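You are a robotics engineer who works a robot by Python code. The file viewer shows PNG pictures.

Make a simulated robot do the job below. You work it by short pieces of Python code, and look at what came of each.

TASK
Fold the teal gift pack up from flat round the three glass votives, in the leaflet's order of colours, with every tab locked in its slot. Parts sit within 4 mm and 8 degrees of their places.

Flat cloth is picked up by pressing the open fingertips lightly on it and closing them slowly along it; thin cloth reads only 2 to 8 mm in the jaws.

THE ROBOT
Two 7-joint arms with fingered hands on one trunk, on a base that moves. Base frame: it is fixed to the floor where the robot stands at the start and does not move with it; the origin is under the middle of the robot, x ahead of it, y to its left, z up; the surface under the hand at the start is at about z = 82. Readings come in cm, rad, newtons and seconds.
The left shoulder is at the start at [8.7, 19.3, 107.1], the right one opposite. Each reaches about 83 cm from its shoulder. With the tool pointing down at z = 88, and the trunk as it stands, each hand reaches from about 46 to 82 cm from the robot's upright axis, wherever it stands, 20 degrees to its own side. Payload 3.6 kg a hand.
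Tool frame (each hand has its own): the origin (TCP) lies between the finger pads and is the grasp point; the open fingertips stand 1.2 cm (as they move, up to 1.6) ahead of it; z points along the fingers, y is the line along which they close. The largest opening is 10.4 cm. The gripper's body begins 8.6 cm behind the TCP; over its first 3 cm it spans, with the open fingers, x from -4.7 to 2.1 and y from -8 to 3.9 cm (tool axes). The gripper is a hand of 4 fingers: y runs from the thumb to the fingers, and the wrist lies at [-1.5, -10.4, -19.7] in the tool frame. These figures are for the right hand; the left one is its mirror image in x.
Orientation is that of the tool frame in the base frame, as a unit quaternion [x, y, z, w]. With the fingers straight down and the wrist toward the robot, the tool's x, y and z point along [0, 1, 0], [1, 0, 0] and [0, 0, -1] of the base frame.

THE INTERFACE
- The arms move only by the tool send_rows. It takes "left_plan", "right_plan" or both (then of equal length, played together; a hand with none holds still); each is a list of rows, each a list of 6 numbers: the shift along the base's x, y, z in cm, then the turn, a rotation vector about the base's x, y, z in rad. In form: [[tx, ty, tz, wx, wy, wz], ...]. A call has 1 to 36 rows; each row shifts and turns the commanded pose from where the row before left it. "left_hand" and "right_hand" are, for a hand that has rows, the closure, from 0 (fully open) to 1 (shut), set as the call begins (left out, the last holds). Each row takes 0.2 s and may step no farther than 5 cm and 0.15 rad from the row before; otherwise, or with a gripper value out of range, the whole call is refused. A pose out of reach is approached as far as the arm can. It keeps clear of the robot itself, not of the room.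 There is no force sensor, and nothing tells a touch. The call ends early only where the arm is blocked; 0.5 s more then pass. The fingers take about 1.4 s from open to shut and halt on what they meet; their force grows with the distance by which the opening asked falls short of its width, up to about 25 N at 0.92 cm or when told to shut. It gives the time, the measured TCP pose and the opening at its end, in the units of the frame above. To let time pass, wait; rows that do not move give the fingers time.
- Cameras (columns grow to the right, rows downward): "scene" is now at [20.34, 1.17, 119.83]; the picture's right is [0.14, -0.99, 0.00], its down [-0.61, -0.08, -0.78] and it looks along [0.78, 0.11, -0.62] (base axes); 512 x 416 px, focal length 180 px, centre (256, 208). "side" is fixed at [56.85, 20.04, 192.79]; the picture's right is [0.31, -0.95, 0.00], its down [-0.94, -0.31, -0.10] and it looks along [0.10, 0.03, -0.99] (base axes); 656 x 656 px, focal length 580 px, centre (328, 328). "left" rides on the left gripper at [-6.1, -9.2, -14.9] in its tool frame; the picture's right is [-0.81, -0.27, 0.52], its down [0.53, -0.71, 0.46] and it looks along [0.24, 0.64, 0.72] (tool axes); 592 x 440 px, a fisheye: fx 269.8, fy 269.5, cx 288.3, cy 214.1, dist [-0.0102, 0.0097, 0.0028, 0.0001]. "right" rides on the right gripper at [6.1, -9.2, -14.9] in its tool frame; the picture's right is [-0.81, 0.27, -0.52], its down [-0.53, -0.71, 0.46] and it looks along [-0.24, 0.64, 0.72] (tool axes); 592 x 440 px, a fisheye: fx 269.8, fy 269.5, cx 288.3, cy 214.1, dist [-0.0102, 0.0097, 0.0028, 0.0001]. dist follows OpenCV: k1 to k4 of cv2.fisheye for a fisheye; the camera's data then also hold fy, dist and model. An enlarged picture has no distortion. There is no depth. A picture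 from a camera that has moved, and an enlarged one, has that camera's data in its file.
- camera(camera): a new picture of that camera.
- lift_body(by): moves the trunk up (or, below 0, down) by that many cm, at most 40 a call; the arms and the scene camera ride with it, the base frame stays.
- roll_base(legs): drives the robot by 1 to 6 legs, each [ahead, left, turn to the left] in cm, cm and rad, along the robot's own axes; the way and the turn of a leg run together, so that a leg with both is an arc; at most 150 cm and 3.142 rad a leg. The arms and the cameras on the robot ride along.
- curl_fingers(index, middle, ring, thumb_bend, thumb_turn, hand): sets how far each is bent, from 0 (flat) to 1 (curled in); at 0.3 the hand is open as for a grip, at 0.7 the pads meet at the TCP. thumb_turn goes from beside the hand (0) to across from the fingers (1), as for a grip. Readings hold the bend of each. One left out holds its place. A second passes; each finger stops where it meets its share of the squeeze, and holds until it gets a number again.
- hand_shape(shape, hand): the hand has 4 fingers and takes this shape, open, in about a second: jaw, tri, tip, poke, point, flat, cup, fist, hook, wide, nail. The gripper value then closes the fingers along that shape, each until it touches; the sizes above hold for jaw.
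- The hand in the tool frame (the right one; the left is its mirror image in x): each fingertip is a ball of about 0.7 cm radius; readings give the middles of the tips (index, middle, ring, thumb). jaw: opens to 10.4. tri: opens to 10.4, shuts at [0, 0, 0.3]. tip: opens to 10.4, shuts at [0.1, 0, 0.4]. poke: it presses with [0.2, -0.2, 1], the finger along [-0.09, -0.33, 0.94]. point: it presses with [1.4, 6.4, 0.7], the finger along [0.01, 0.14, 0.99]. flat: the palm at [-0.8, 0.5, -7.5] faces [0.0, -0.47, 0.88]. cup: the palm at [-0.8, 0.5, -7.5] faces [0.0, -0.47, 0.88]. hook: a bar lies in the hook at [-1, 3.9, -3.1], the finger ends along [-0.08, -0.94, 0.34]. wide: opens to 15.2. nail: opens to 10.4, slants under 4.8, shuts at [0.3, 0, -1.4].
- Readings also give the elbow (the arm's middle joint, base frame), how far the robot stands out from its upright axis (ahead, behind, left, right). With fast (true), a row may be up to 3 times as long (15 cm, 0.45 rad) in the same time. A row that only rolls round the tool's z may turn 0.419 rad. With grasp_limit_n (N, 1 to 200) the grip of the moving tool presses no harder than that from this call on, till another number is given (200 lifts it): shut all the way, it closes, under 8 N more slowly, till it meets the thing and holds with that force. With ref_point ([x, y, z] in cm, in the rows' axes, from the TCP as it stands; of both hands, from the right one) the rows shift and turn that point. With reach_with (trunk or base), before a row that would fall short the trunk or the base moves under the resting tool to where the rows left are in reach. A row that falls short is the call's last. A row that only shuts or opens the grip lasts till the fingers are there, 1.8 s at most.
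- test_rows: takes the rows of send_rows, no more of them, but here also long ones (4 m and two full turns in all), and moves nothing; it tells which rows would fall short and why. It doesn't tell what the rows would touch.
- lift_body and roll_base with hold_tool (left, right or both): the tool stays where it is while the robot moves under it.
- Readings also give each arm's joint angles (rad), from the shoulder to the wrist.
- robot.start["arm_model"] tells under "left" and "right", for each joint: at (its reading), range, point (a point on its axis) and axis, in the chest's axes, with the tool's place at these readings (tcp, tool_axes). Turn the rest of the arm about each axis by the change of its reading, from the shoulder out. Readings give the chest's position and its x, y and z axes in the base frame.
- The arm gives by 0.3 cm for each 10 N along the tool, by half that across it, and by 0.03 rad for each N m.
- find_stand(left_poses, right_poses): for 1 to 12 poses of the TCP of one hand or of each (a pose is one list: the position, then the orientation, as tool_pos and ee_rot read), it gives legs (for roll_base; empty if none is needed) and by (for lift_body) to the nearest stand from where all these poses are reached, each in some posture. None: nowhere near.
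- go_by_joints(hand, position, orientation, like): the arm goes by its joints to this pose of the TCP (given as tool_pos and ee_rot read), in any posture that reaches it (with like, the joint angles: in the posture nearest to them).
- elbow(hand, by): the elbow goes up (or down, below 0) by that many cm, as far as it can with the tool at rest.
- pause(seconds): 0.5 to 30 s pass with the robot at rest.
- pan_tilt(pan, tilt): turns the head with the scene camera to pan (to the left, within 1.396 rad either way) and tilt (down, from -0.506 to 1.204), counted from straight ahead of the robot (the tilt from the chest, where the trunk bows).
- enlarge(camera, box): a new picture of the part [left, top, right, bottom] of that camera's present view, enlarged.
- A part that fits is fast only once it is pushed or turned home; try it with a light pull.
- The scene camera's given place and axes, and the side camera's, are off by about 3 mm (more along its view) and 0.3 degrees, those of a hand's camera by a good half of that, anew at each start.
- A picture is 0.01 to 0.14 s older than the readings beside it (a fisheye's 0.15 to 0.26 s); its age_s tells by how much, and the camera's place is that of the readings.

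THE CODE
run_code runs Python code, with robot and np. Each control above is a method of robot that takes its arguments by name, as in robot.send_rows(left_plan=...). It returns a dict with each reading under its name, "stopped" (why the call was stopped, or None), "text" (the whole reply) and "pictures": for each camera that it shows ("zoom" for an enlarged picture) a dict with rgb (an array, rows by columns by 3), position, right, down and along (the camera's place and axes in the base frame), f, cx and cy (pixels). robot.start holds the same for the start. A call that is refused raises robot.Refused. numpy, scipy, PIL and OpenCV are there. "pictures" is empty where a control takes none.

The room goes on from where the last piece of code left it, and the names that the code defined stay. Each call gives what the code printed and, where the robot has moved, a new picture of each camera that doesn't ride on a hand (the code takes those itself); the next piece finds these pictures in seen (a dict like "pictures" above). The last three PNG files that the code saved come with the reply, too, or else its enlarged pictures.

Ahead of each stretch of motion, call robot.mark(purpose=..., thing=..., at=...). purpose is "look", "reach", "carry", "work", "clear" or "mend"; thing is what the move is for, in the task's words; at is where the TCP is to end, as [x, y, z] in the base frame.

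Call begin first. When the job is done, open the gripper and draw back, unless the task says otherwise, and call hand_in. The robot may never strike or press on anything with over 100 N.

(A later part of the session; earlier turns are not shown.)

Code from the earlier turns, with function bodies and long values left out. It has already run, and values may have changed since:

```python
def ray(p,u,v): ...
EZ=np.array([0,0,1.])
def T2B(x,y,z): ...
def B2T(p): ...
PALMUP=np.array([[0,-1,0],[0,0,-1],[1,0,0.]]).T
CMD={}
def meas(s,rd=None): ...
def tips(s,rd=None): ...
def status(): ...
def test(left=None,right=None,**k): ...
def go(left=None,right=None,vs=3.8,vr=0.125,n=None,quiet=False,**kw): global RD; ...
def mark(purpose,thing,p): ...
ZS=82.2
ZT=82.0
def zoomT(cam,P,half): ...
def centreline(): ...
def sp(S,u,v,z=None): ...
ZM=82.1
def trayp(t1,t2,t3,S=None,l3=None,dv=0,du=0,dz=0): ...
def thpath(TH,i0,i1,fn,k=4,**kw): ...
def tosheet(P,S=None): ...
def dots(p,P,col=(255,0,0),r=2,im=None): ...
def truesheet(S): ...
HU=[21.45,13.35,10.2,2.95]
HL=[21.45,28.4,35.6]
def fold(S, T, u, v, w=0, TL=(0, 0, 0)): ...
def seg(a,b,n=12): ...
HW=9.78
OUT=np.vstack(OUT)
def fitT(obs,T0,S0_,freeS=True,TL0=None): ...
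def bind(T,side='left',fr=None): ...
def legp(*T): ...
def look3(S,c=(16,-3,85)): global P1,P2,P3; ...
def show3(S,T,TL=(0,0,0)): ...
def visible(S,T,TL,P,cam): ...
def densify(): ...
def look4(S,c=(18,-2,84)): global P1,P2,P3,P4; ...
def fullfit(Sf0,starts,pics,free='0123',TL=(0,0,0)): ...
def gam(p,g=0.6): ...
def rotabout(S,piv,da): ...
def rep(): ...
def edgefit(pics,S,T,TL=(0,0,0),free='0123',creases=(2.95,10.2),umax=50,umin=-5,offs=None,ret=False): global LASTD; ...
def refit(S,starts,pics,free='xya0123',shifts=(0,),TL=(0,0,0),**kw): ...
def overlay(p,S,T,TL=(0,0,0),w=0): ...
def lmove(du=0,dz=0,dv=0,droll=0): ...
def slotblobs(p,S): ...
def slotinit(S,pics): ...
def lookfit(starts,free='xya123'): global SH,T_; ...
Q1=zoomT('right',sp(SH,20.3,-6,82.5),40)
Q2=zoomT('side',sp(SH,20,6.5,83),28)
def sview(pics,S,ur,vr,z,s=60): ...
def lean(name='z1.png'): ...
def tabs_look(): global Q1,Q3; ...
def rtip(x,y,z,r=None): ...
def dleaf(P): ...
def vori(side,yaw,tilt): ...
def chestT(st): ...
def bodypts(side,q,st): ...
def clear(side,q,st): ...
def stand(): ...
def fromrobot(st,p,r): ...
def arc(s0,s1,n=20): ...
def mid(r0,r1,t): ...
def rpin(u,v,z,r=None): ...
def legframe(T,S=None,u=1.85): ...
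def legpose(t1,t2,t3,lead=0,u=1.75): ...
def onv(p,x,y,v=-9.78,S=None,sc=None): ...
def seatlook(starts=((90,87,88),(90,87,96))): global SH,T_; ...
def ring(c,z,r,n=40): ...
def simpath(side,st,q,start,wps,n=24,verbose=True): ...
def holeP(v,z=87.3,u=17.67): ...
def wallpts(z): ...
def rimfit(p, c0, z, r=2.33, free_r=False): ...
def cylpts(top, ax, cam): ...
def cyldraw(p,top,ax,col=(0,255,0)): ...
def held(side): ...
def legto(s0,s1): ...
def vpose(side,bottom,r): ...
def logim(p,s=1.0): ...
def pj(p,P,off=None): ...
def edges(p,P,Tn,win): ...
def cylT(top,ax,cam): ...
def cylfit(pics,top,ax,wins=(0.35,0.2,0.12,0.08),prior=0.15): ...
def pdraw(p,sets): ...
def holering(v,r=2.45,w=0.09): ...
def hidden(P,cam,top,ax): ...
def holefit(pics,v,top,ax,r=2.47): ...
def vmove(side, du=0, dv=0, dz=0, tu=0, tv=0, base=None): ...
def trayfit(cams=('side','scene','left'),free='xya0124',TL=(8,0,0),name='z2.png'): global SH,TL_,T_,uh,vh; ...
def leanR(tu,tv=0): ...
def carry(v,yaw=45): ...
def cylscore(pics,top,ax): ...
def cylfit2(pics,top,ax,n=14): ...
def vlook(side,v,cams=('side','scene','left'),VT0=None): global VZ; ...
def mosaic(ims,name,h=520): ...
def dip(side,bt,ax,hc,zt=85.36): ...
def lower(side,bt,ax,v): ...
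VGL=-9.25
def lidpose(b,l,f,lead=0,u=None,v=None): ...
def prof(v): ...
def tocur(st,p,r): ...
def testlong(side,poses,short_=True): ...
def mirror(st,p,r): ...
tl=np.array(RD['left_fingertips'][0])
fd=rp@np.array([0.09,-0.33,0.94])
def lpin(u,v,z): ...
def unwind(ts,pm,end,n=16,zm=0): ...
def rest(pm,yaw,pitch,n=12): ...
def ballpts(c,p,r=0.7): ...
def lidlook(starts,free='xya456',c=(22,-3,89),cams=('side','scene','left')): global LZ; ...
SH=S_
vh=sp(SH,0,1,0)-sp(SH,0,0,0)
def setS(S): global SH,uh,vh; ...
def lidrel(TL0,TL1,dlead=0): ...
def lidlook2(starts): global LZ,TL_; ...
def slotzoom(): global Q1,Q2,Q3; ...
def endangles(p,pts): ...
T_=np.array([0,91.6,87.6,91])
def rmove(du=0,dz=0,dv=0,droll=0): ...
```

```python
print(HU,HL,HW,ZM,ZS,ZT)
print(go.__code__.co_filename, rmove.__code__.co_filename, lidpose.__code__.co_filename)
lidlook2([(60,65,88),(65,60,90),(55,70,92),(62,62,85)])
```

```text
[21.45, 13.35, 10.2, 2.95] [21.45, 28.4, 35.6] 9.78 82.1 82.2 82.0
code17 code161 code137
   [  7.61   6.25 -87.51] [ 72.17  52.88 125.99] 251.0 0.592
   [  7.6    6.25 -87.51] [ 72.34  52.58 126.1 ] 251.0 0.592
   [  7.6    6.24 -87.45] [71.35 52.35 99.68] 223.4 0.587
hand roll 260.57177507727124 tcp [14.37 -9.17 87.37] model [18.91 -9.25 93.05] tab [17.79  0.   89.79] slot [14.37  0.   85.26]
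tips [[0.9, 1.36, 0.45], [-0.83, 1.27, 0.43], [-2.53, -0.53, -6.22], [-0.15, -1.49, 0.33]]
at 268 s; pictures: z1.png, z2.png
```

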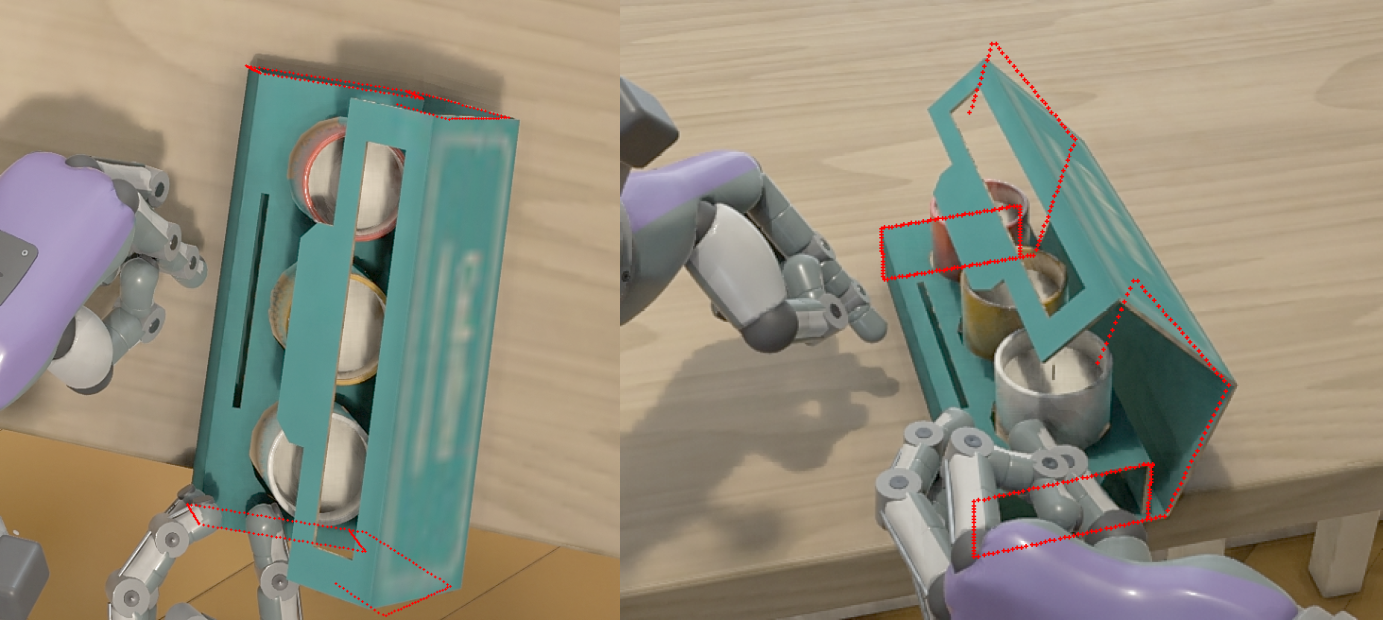

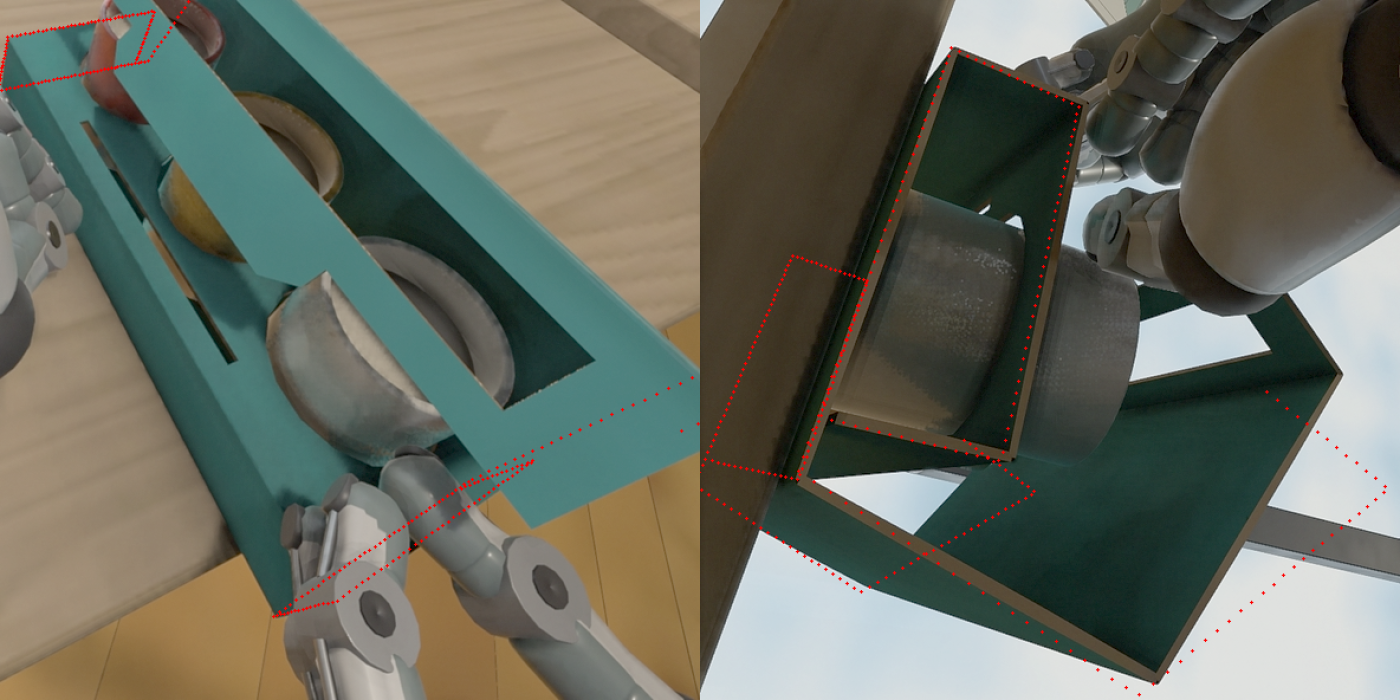

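```python
p=LZ[3];print(p['rgb'].shape)
C={k:onv(p,*xy,sc=700)[[0,2]] for k,xy in dict(front=(252,50),wtop=(384,102),dend=(314,459),back=(98,481),bt=(458,679),lf=(639,374)).items()}
for k in C: print(k,C[k])
def dd(a,b): d=C[b]-C[a];return np.degrees(np.arctan2(d[1],d[0])).round(1),np.linalg.norm(d).round(2)
print(dd('back','bt'),dd('bt','lf'),dd('front','wtop'),dd('front','back'))
p=LZ[1];print(p['rgb'].shape)
k=p['rgb'].shape[1]/p['rgb'].shape[0]
for nm,xy,v in [('bt',(1235-620,385),-9.78),('lf',(1119-620,298),-9.78),('fe',(1044-620,361),-9.78),('back',(1166-620,517),-9.78),('lf far',(986-620,59),9.78),('fe far',(929-620,109),9.78)]:
    print(nm,onv(p,*xy,v=v,sc=620))
import linecache
ks=sorted([k for k in linecache.cache if k.startswith('code')],key=lambda s:int(s[4:]))
print(ks[-45:])
```

```text
(592, 592, 3)
front [13.41 82.08]
wtop [13.3  85.25]
dend [20.51 85.47]
back [21.46 82.1 ]
bt [23.17 88.9 ]
lf [17.3  92.89]
(np.float64(75.9), np.float64(7.01)) (np.float64(145.8), np.float64(7.1)) (np.float64(92.0), np.float64(3.18)) (np.float64(0.2), np.float64(8.05))
(416, 512, 3)
bt [23.94 -9.78 88.61]
lf [18.95 -9.78 93.84]
fe [16.22 -9.78 91.58]
back [21.57 -9.78 81.92]
lf far [19.09  9.78 93.8 ]
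fe far [16.23  9.78 91.59]
['code126', 'code127', 'code128', 'code129', 'code130', 'code131', 'code132', 'code133', 'code134', 'code135', 'code136', 'code137', 'code138', 'code139', 'code140', 'code141', 'code142', 'code143', 'code144', 'code145', 'code146', 'code147', 'code148', 'code149', 'code150', 'code151', 'code152', 'code153', 'code154', 'code155', 'code156', 'code157', 'code158', 'code159', 'code160', 'code161', 'code162', 'code163', 'code164', 'code165', 'code166', 'code167', 'code168', 'code169', 'code170']
at 268 s; pictures: none, as the robot has not moved
```

```python
LZ=[zoomT('side',sp(SH,18.5,0,88),80),zoomT('scene',sp(SH,18,-1,89),48)]
res=[]
for TL0 in [(70.5,63,86),(69,65,85),(72,62,88)]:
    S_,Tq,TLq,q=edgefit(LZ,[7.66,6.27,-87.7],list(T_),TL0,free='xya456');res.append((q,S_,Tq,TLq,LASTD));print(S_,TLq,q)
res.sort(key=lambda a:-a[0])
for p,d in zip(LZ,res[0][4]): p['_off']=d
setS(res[0][1]);TL_=res[0][3]
mosaic([pdraw(p,[(fold(SH,T_,OUT[:,0],OUT[:,1],0,TL_)[OUT[:,0]>9],(255,0,0))]) for p in LZ],'z1.png',800)
print('tips R',tosheet(tips('right')));print('tips L',tosheet(tips('left')));print('fd',fd,tl)
print('cmd',tosheet(CMD['right'][0]))
for t in [tuple(TL_),(80,67,92),(87,70,98),(91,75,103),(90,90,90)]:
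    print(np.round(t,1),'pinch',tosheet(lidpose(*t,u=37.15)[0])[0],'crease',tosheet(fold(SH,T_,[35.6],[0],0,t))[0],'tab',tosheet(fold(SH,T_,[40.7],[0],0,t))[0])
```

```text
[  7.67   6.28 -87.76] [68.78 64.34 85.81] 0.8672955974842768
[  7.66   6.28 -87.75] [68.62 64.61 85.51] 0.869182389937107
[  7.66   6.28 -87.75] [68.75 64.39 85.77] 0.8672955974842768
tips R [[ 12.96  -8.7   86.71]
 [ 13.33  -8.73  88.4 ]
 [ 15.3  -15.41  89.78]
 [ 15.94  -8.86  87.27]]
tips L [[11.42  0.87 86.06]
 [ 7.23  0.98 89.06]
 [ 5.48  0.94 88.64]
 [ 8.8   0.82 89.63]]
fd [-0.38 -0.53 -0.76] [-0.11  0.35  0.43]
cmd [[14.47 -9.25 87.24]]
[68.6 64.6 85.5] pinch [17.84 -9.25 92.85] crease [19.05  0.   93.82] tab [15.07 -0.   90.63]
[80 67 92] pinch [15.82 -9.25 91.54] crease [16.62  0.   92.87] tab [13.99 -0.   88.49]
[87 70 98] pinch [14.78 -9.25 90.36] crease [15.19  0.   91.85] tab [13.87 -0.   86.93]
[ 91  75 103] pinch [14.32 -9.25 89.24] crease [14.34 -0.   90.79] tab [14.25  0.   85.69]
[90 90 90] pinch [14.25 -9.25 87.5 ] crease [14.25  0.   89.05] tab [14.25  0.   83.95]
at 268 s; pictures: z1.png
```

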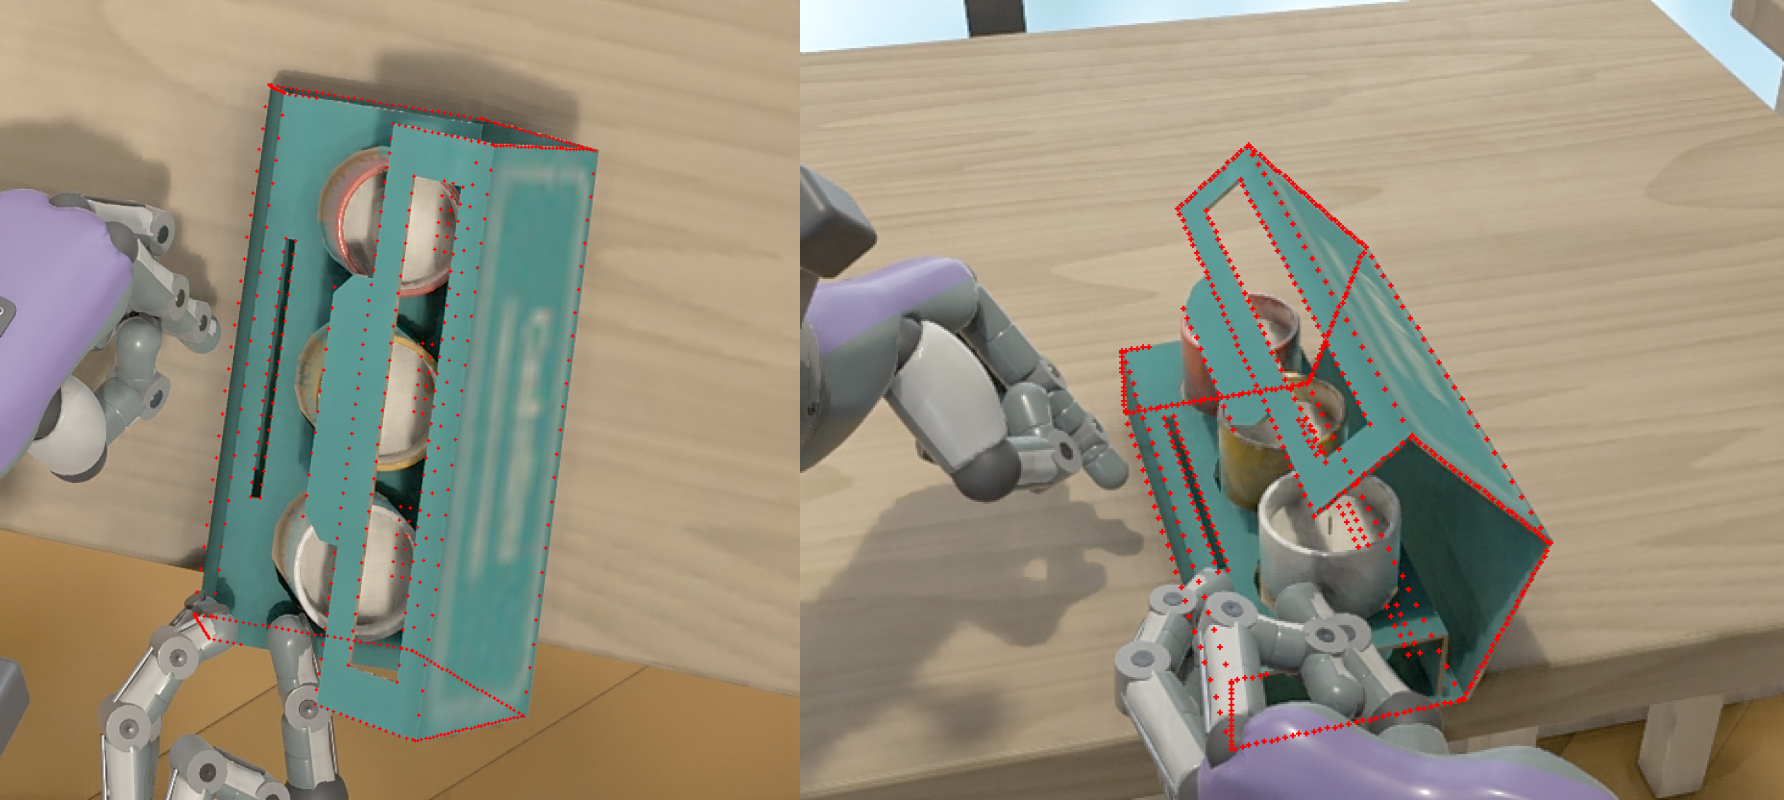

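```python
UP=37.15
TL0=tuple(TL_)
w=lidpose(*TL0,0);w=(w[0]-EZ*0.1,w[1])
p0_,r0_=CMD['right']
W=[(p0_-vh*1.6+EZ*0.3,r0_,1.2),((p0_+w[0])/2-vh*2.4,mid(r0_,w[1],0.5),2.0),(w[0]-vh*2.1,w[1],2.0),w+(0.9,)]
if test(right=W,vr=0.12):
    mark('mend','lid flap of the teal gift pack: it sprang open, pinch its side frame again',w[0])
    go(right=W,vr=0.12,right_hand=0.85)
    print(tosheet(tips('right')))
    def lidlook3(starts,c=(17.5,-1,88),cams=('side','scene'),free='xya456'):
        global LZ,TL_
        half=dict(side=80,scene=48,left=115,right=100)
        LZ=[zoomT(k,sp(SH,*c) if k!='right' else sp(SH,17.3,-9.7,86.5),half[k]) for k in cams]
        res=[]
        for TL0 in starts:
            S_,Tq,TLq,q=edgefit(LZ,SH,list(T_),TL0,free=free);res.append((q,S_,Tq,TLq,LASTD))
        res.sort(key=lambda a:-a[0])
        for r_ in res[:3]: print('  ',r_[1],r_[3],round(sum(r_[3]),1),round(r_[0],3))
        for p,d in zip(LZ,res[0][4]): p['_off']=d
        setS(res[0][1]);TL_=res[0][3]
        ims=[pdraw(p,[(prof(-9.78),(255,0,0)),(prof(9.78),(255,0,0))]) for p in LZ]
        mosaic(ims[:2],'z1.png',700)
        if len(ims)>2: mosaic(ims[2:],'z2.png',700)
        p,r=meas('right');m=r@PALMUP.T
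        print('hand roll',(-np.degrees(np.arctan2(m[2,1],m[1,1])))%360,'tcp',tosheet(p)[0],'model',tosheet(fold(SH,T_,[UP],[VGL],0,TL_))[0],'tab',tosheet(fold(SH,T_,[40.7],[0],0,TL_))[0],'slot',tosheet(fold(SH,T_,[9.27],[0]))[0])
    lidlook3([TL0])
    A=zoomT('right',meas('right')[0],70);B=zoomT('left',meas('right')[0],70)
    mosaic([gam(A),gam(B)],'z2.png',700)
```

```text
test 11 rows: every row is in reach
t 270.8 rows 11
left pos [ 8.98 -4.77 86.19] dev [ 0.16  0.13 -0.06] rotdev [ 0.05 -0.27 -0.25] w 0.0 q [ 1.16  0.63 -0.35  1.88  0.77 -1.18  1.08]
right pos [ -0.91 -11.78  92.66] dev [-0.03  0.13 -0.09] rotdev [ 0.1   0.25 -0.05] w 1.65 q [ 1.32  0.66 -1.26  1.92 -1.75 -0.58  1.77]
[[ 16.05  -8.81  93.23]
 [ 17.45  -8.88  94.39]
 [ 20.09 -14.86  93.62]
 [ 18.77  -9.    91.44]]
   [  7.66   6.28 -87.74] [68.75 64.29 85.84] 218.9 0.794
hand roll 218.65500954384078 tcp [17.71 -9.28 92.66] model [17.85 -9.25 92.87] tab [15.08  0.   90.64] slot [14.37 -0.   85.26]
at 271 s; pictures: scene, side, z1.png, z2.png
```

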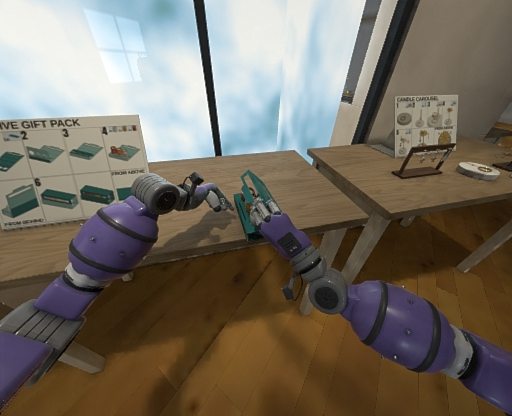

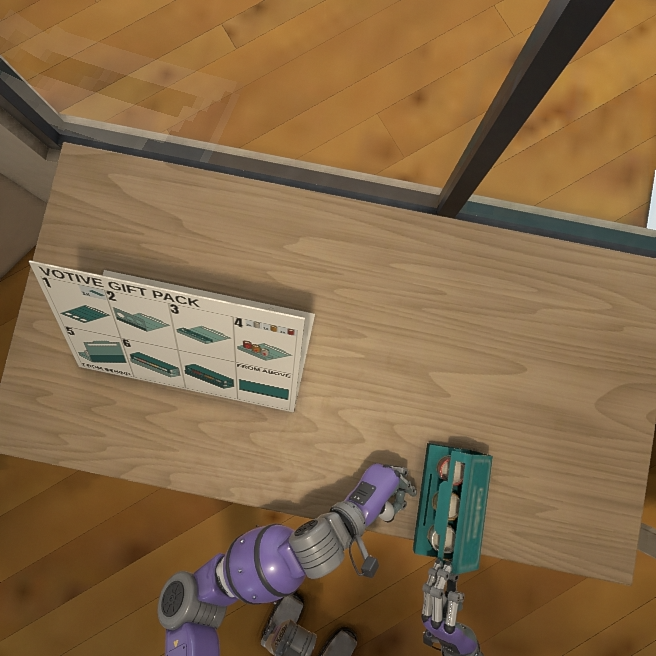

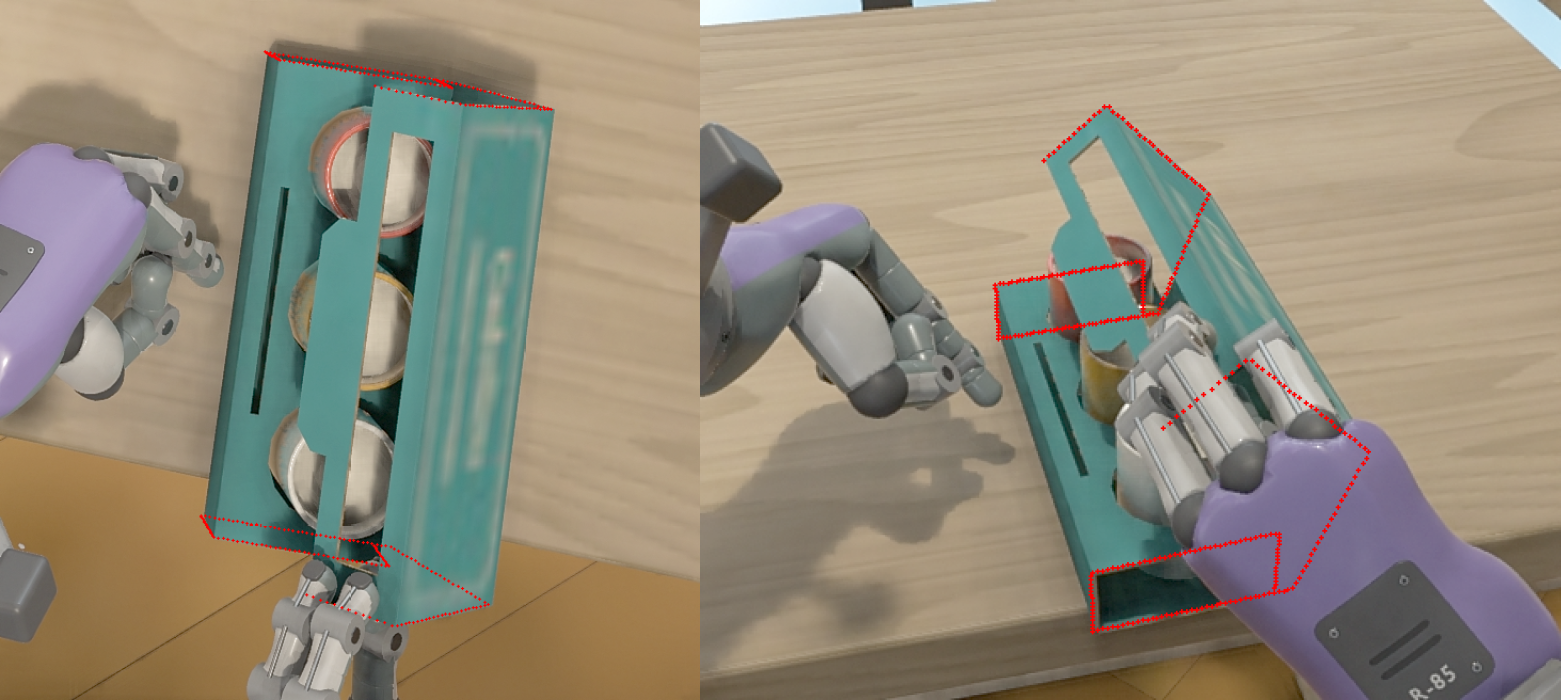

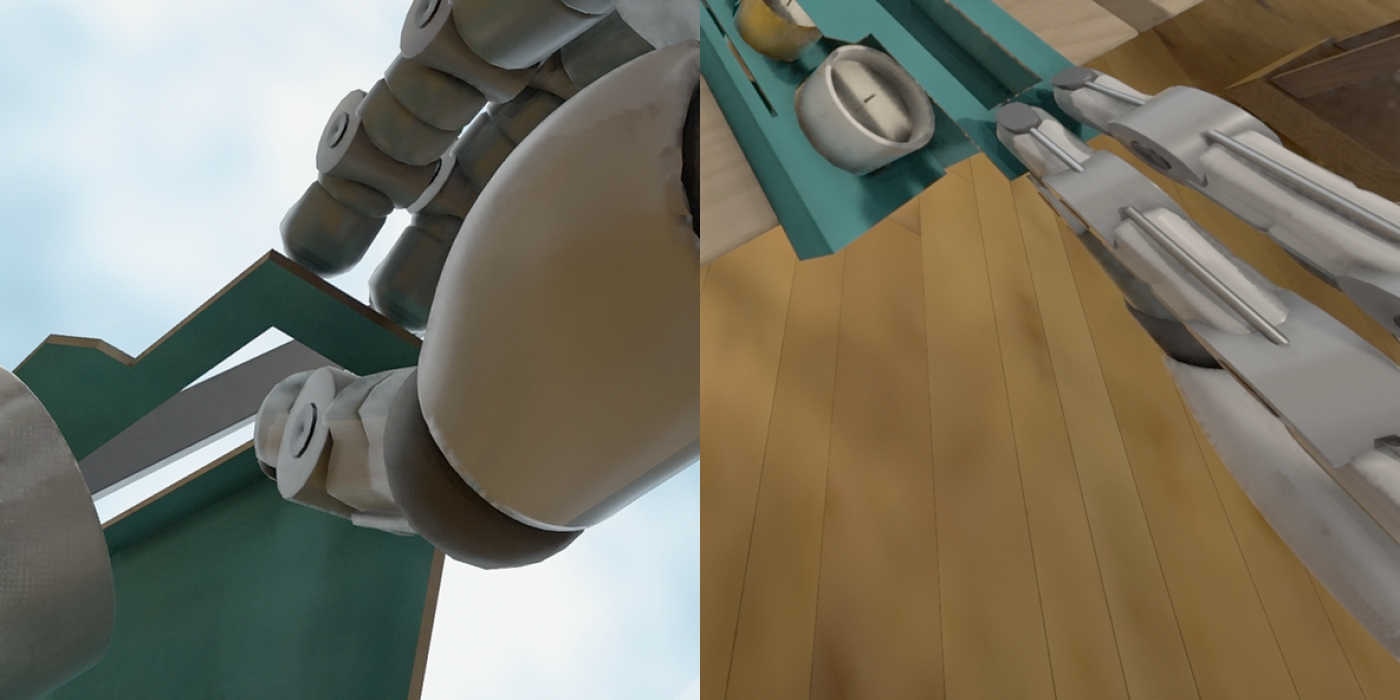

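```python
RD=robot.send_rows(right_plan=[[0]*6],right_hand=1.0);status();print(tosheet(tips('right')))
UP=37.39
TL0=tuple(TL_)
LP=[TL0+(0,),(80,67,92,1),(87,70,98,2),(90.5,73,103,2)]
def rel_(b,l,f,lead): return lidrel(TL0,(b,l,f),lead)
W=thpath(LP,0,3,rel_,k=3)
if test(right=W,vs=1.2,vr=0.11):
    mark('work','lid of the teal gift pack: fold it down, tab over the deck slot',W[-1][0])
    go(right=W,vs=1.2,vr=0.11)
    lidlook3([(90.5,73,103),(89,76,98),(91,71,106)],c=(17,-1,87),cams=('side','scene','left','right'));slotzoom()
```

```text
left pos [ 8.99 -4.81 86.15] dev [ 0.18  0.09 -0.1 ] rotdev [ 0.05 -0.27 -0.25] w 0.0 q [ 1.16  0.63 -0.35  1.88  0.77 -1.18  1.08]
right pos [ -0.9  -11.76  92.66] dev [-0.02  0.15 -0.09] rotdev [-0.09  0.19 -0.09] w 0.05 q [ 1.32  0.66 -1.26  1.92 -1.75 -0.58  1.77]
[[ 16.76  -8.88  92.36]
 [ 18.04  -8.85  93.4 ]
 [ 19.93 -15.46  93.73]
 [ 18.16  -8.94  92.07]]
test 9 rows: every row is in reach
t 274.8 rows 9
left pos [ 8.98 -4.81 86.15] dev [ 0.17  0.09 -0.1 ] rotdev [ 0.05 -0.27 -0.25] w 0.0 q [ 1.16  0.63 -0.35  1.88  0.77 -1.18  1.08]
right pos [-1.05 -8.53 89.33] dev [-0.04  0.1  -0.01] rotdev [-0.02 -0.12 -0.  ] w 0.05 q [ 1.71  0.71 -1.6   2.03 -0.92 -0.33  0.5 ]
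   [  7.77   6.32 -88.17] [ 88.45  74.62 102.76] 265.8 0.788
   [  7.77   6.32 -88.16] [ 88.45  74.63 102.75] 265.8 0.788
   [  7.77   6.32 -88.17] [ 88.46  74.6  102.78] 265.8 0.787
hand roll 268.38109085442426 tcp [14.56 -9.29 89.33] model [14.62 -9.25 89.36] tab [14.38 -0.   86.06] slot [14.37  0.   85.26]
at 275 s; pictures: scene, side, z1.png, z2.png, z3.png
```

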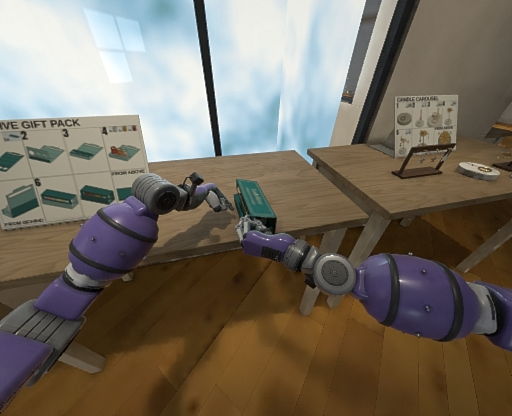

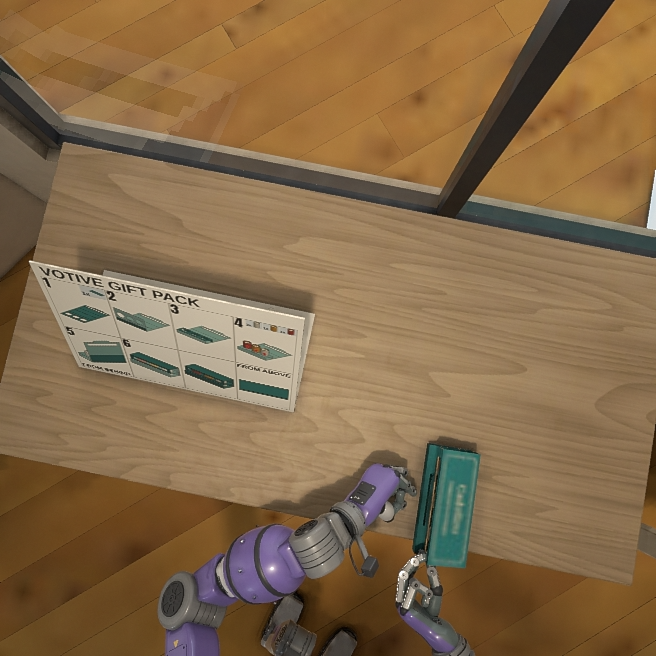

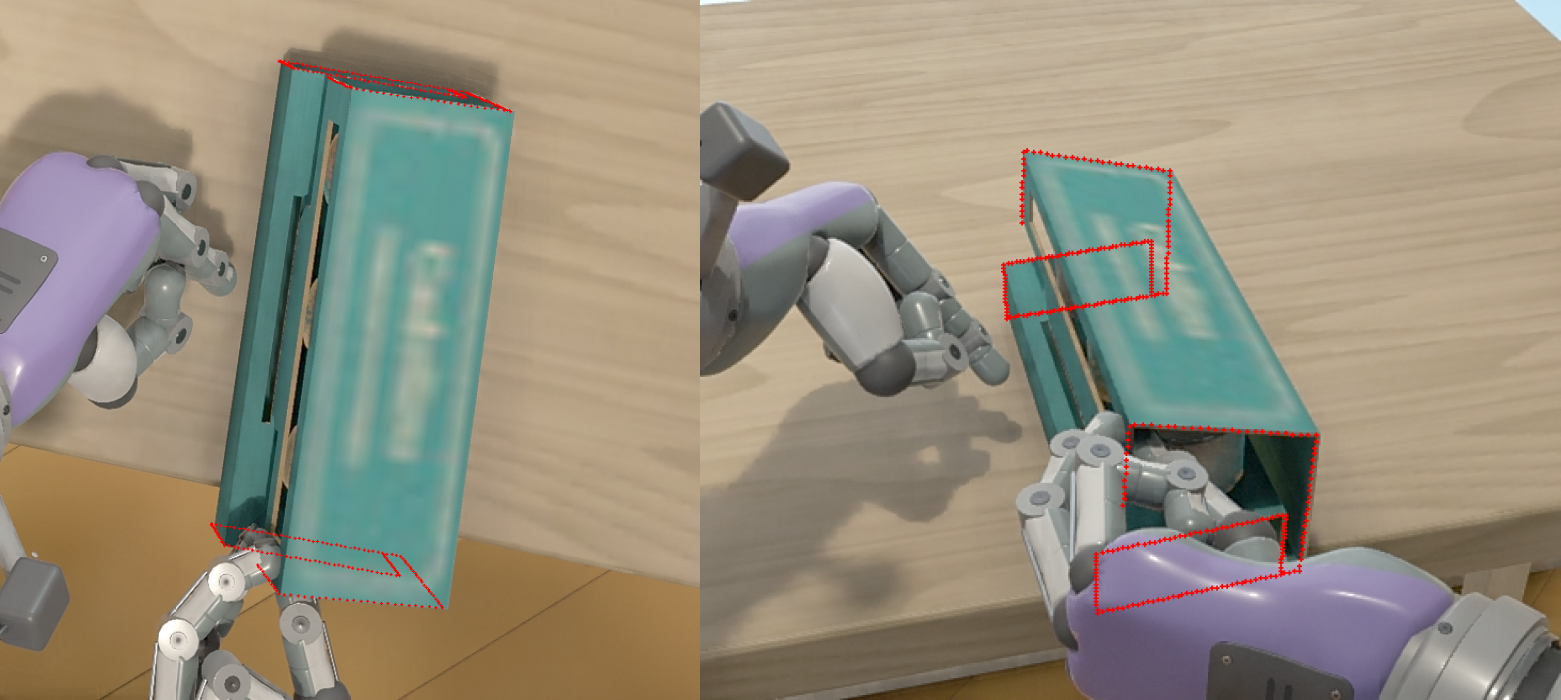

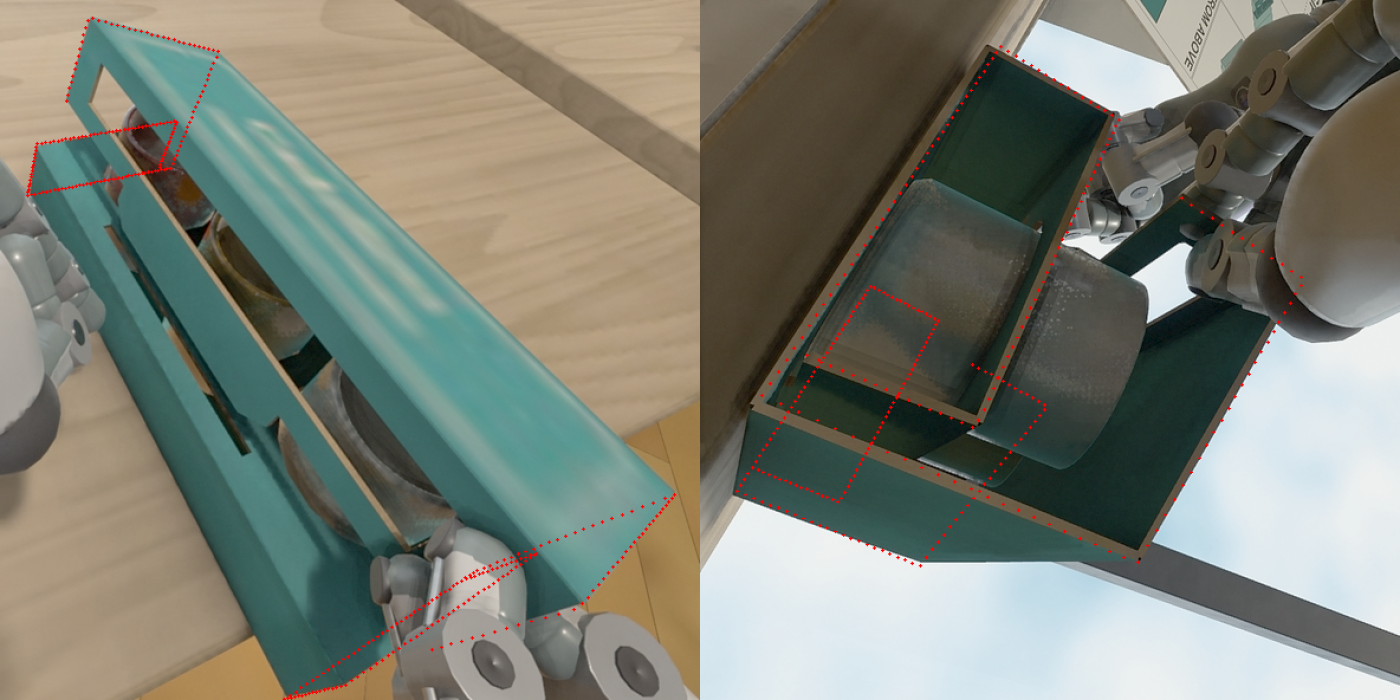

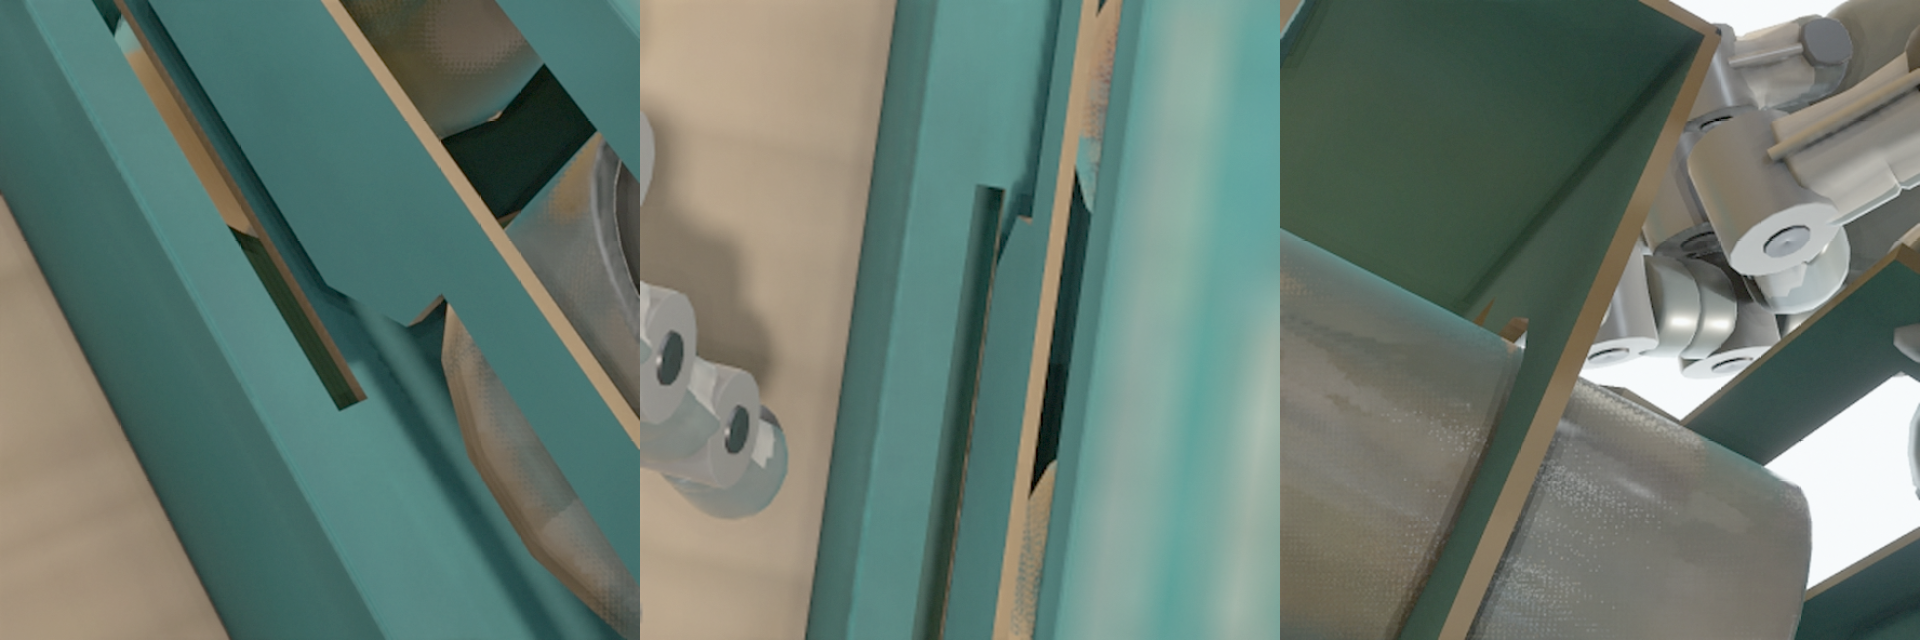

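```python
def uzray(p,x,y,sc=640):
    k=p['rgb'].shape[0]/sc;o,d=ray(p,x*k,y*k);o=tosheet(B2T(o))[0];dd=tosheet(B2T(T2B(*sp(SH,0,0,0))+d))[0];return o,dd
def atz(r,z): return r[0]+r[1]*(z-r[0][2])/r[1][2]
zs=85.35
for nm,p,xy in [('L slot left',Q1,(339,409)),('L slot right',Q1,(367,401)),('S slot left',Q2,(977-640,185)),('S slot right',Q2,(1004-640,189))]:
    print(nm,atz(uzray(p,*xy),zs))
for z in (85.8,86.0,86.2):
    print(z,'L tip',atz(uzray(Q1,327,287),z),'S tip',atz(uzray(Q2,997-640,265),z))
mosaic([gam(zoomT('side',sp(SH,14.3,3.6,85.7),9),0.6),gam(zoomT('left',sp(SH,14.3,-3.6,85.7),18),0.55)],'z1.png',800)
```

```text
L slot left [14.28 -4.64 85.35]
L slot right [14.61 -4.67 85.35]
S slot left [14.18  4.63 85.35]
S slot right [14.52  4.64 85.35]
85.8 L tip [14.64 -3.63 85.8 ] S tip [14.48  3.76 85.8 ]
86.0 L tip [14.51 -3.69 86.  ] S tip [14.44  3.78 86.  ]
86.2 L tip [14.38 -3.74 86.2 ] S tip [14.4   3.81 86.2 ]
at 275 s; pictures: z1.png
```

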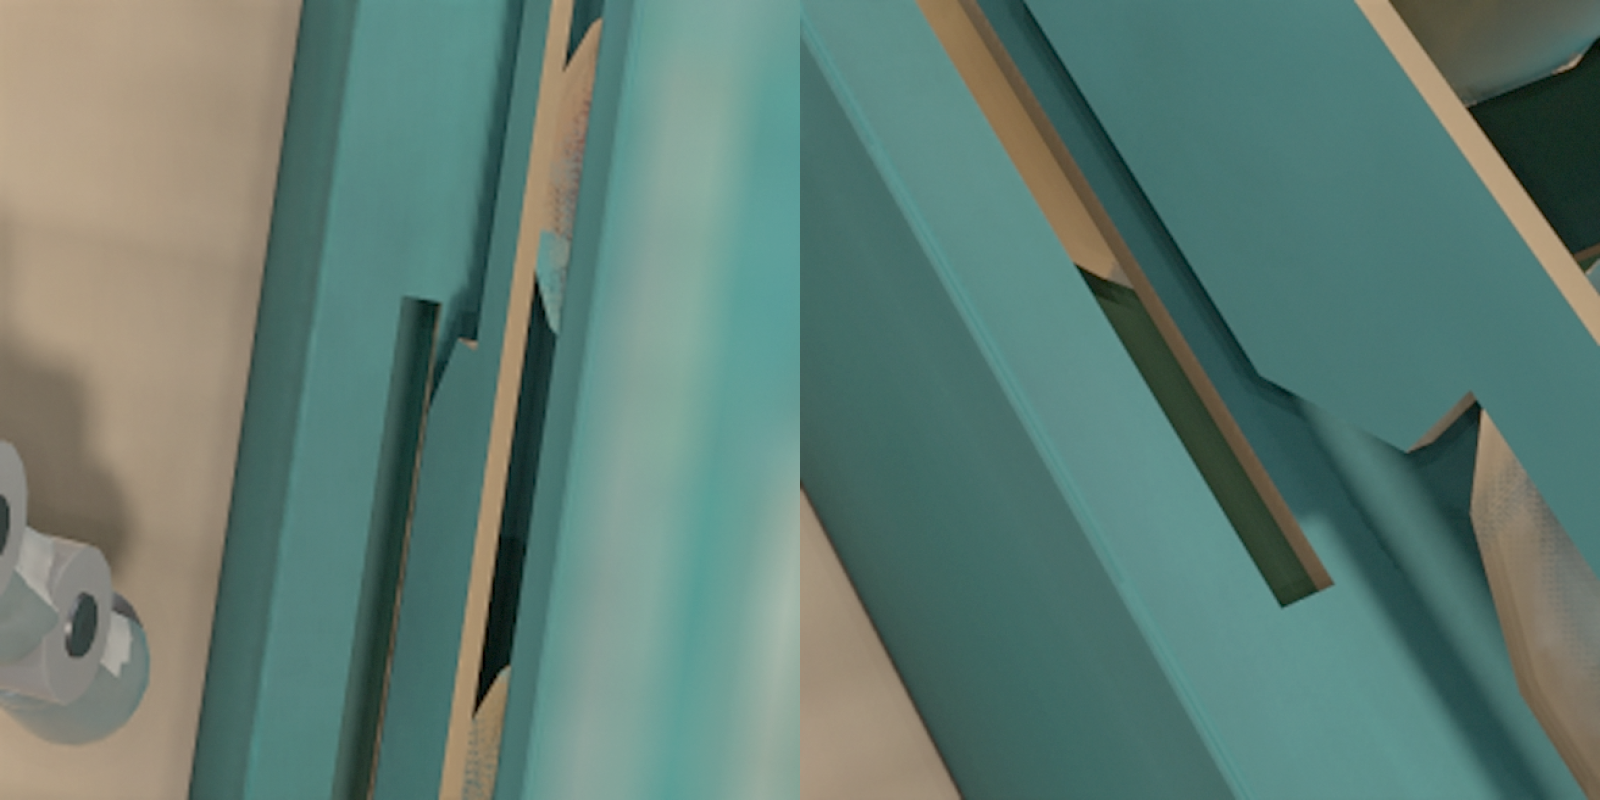

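```python
mark('work','flap tab of the teal gift pack: slide it into the deck slot',rmove(du=-0.3,dz=-2.0)[0])
go(right=[rmove(du=-0.2,dz=-0.45)],n=3)
lidlook3([(89.5,77,100)],c=(17,-1,87),cams=('side','scene','left','right'))
Q2=zoomT('side',sp(SH,14.3,3.6,85.7),9);Q1=zoomT('left',sp(SH,14.3,-3.6,85.7),18)
mosaic([gam(Q2,0.6),gam(Q1,0.55)],'z3.png',800)
```

```text
t 275.7 rows 3
left pos [ 8.97 -4.82 86.16] dev [ 0.16  0.08 -0.09] rotdev [ 0.05 -0.27 -0.25] w 0.0 q [ 1.16  0.63 -0.35  1.88  0.77 -1.18  1.08]
right pos [-0.96 -8.37 89.08] dev [0.05 0.05 0.19] rotdev [-0.02 -0.04  0.01] w 0.05 q [ 1.7   0.7  -1.6   2.02 -0.93 -0.33  0.5 ]
   [  7.82   6.35 -88.32] [ 89.99  75.87 101.89] 267.7 0.789
hand roll 268.37671412499566 tcp [14.46 -9.21 89.08] model [14.4  -9.25 89.02] tab [14.27  0.   85.71] slot [14.37 -0.   85.26]
at 276 s; pictures: scene, side, z1.png, z2.png, z3.png
```

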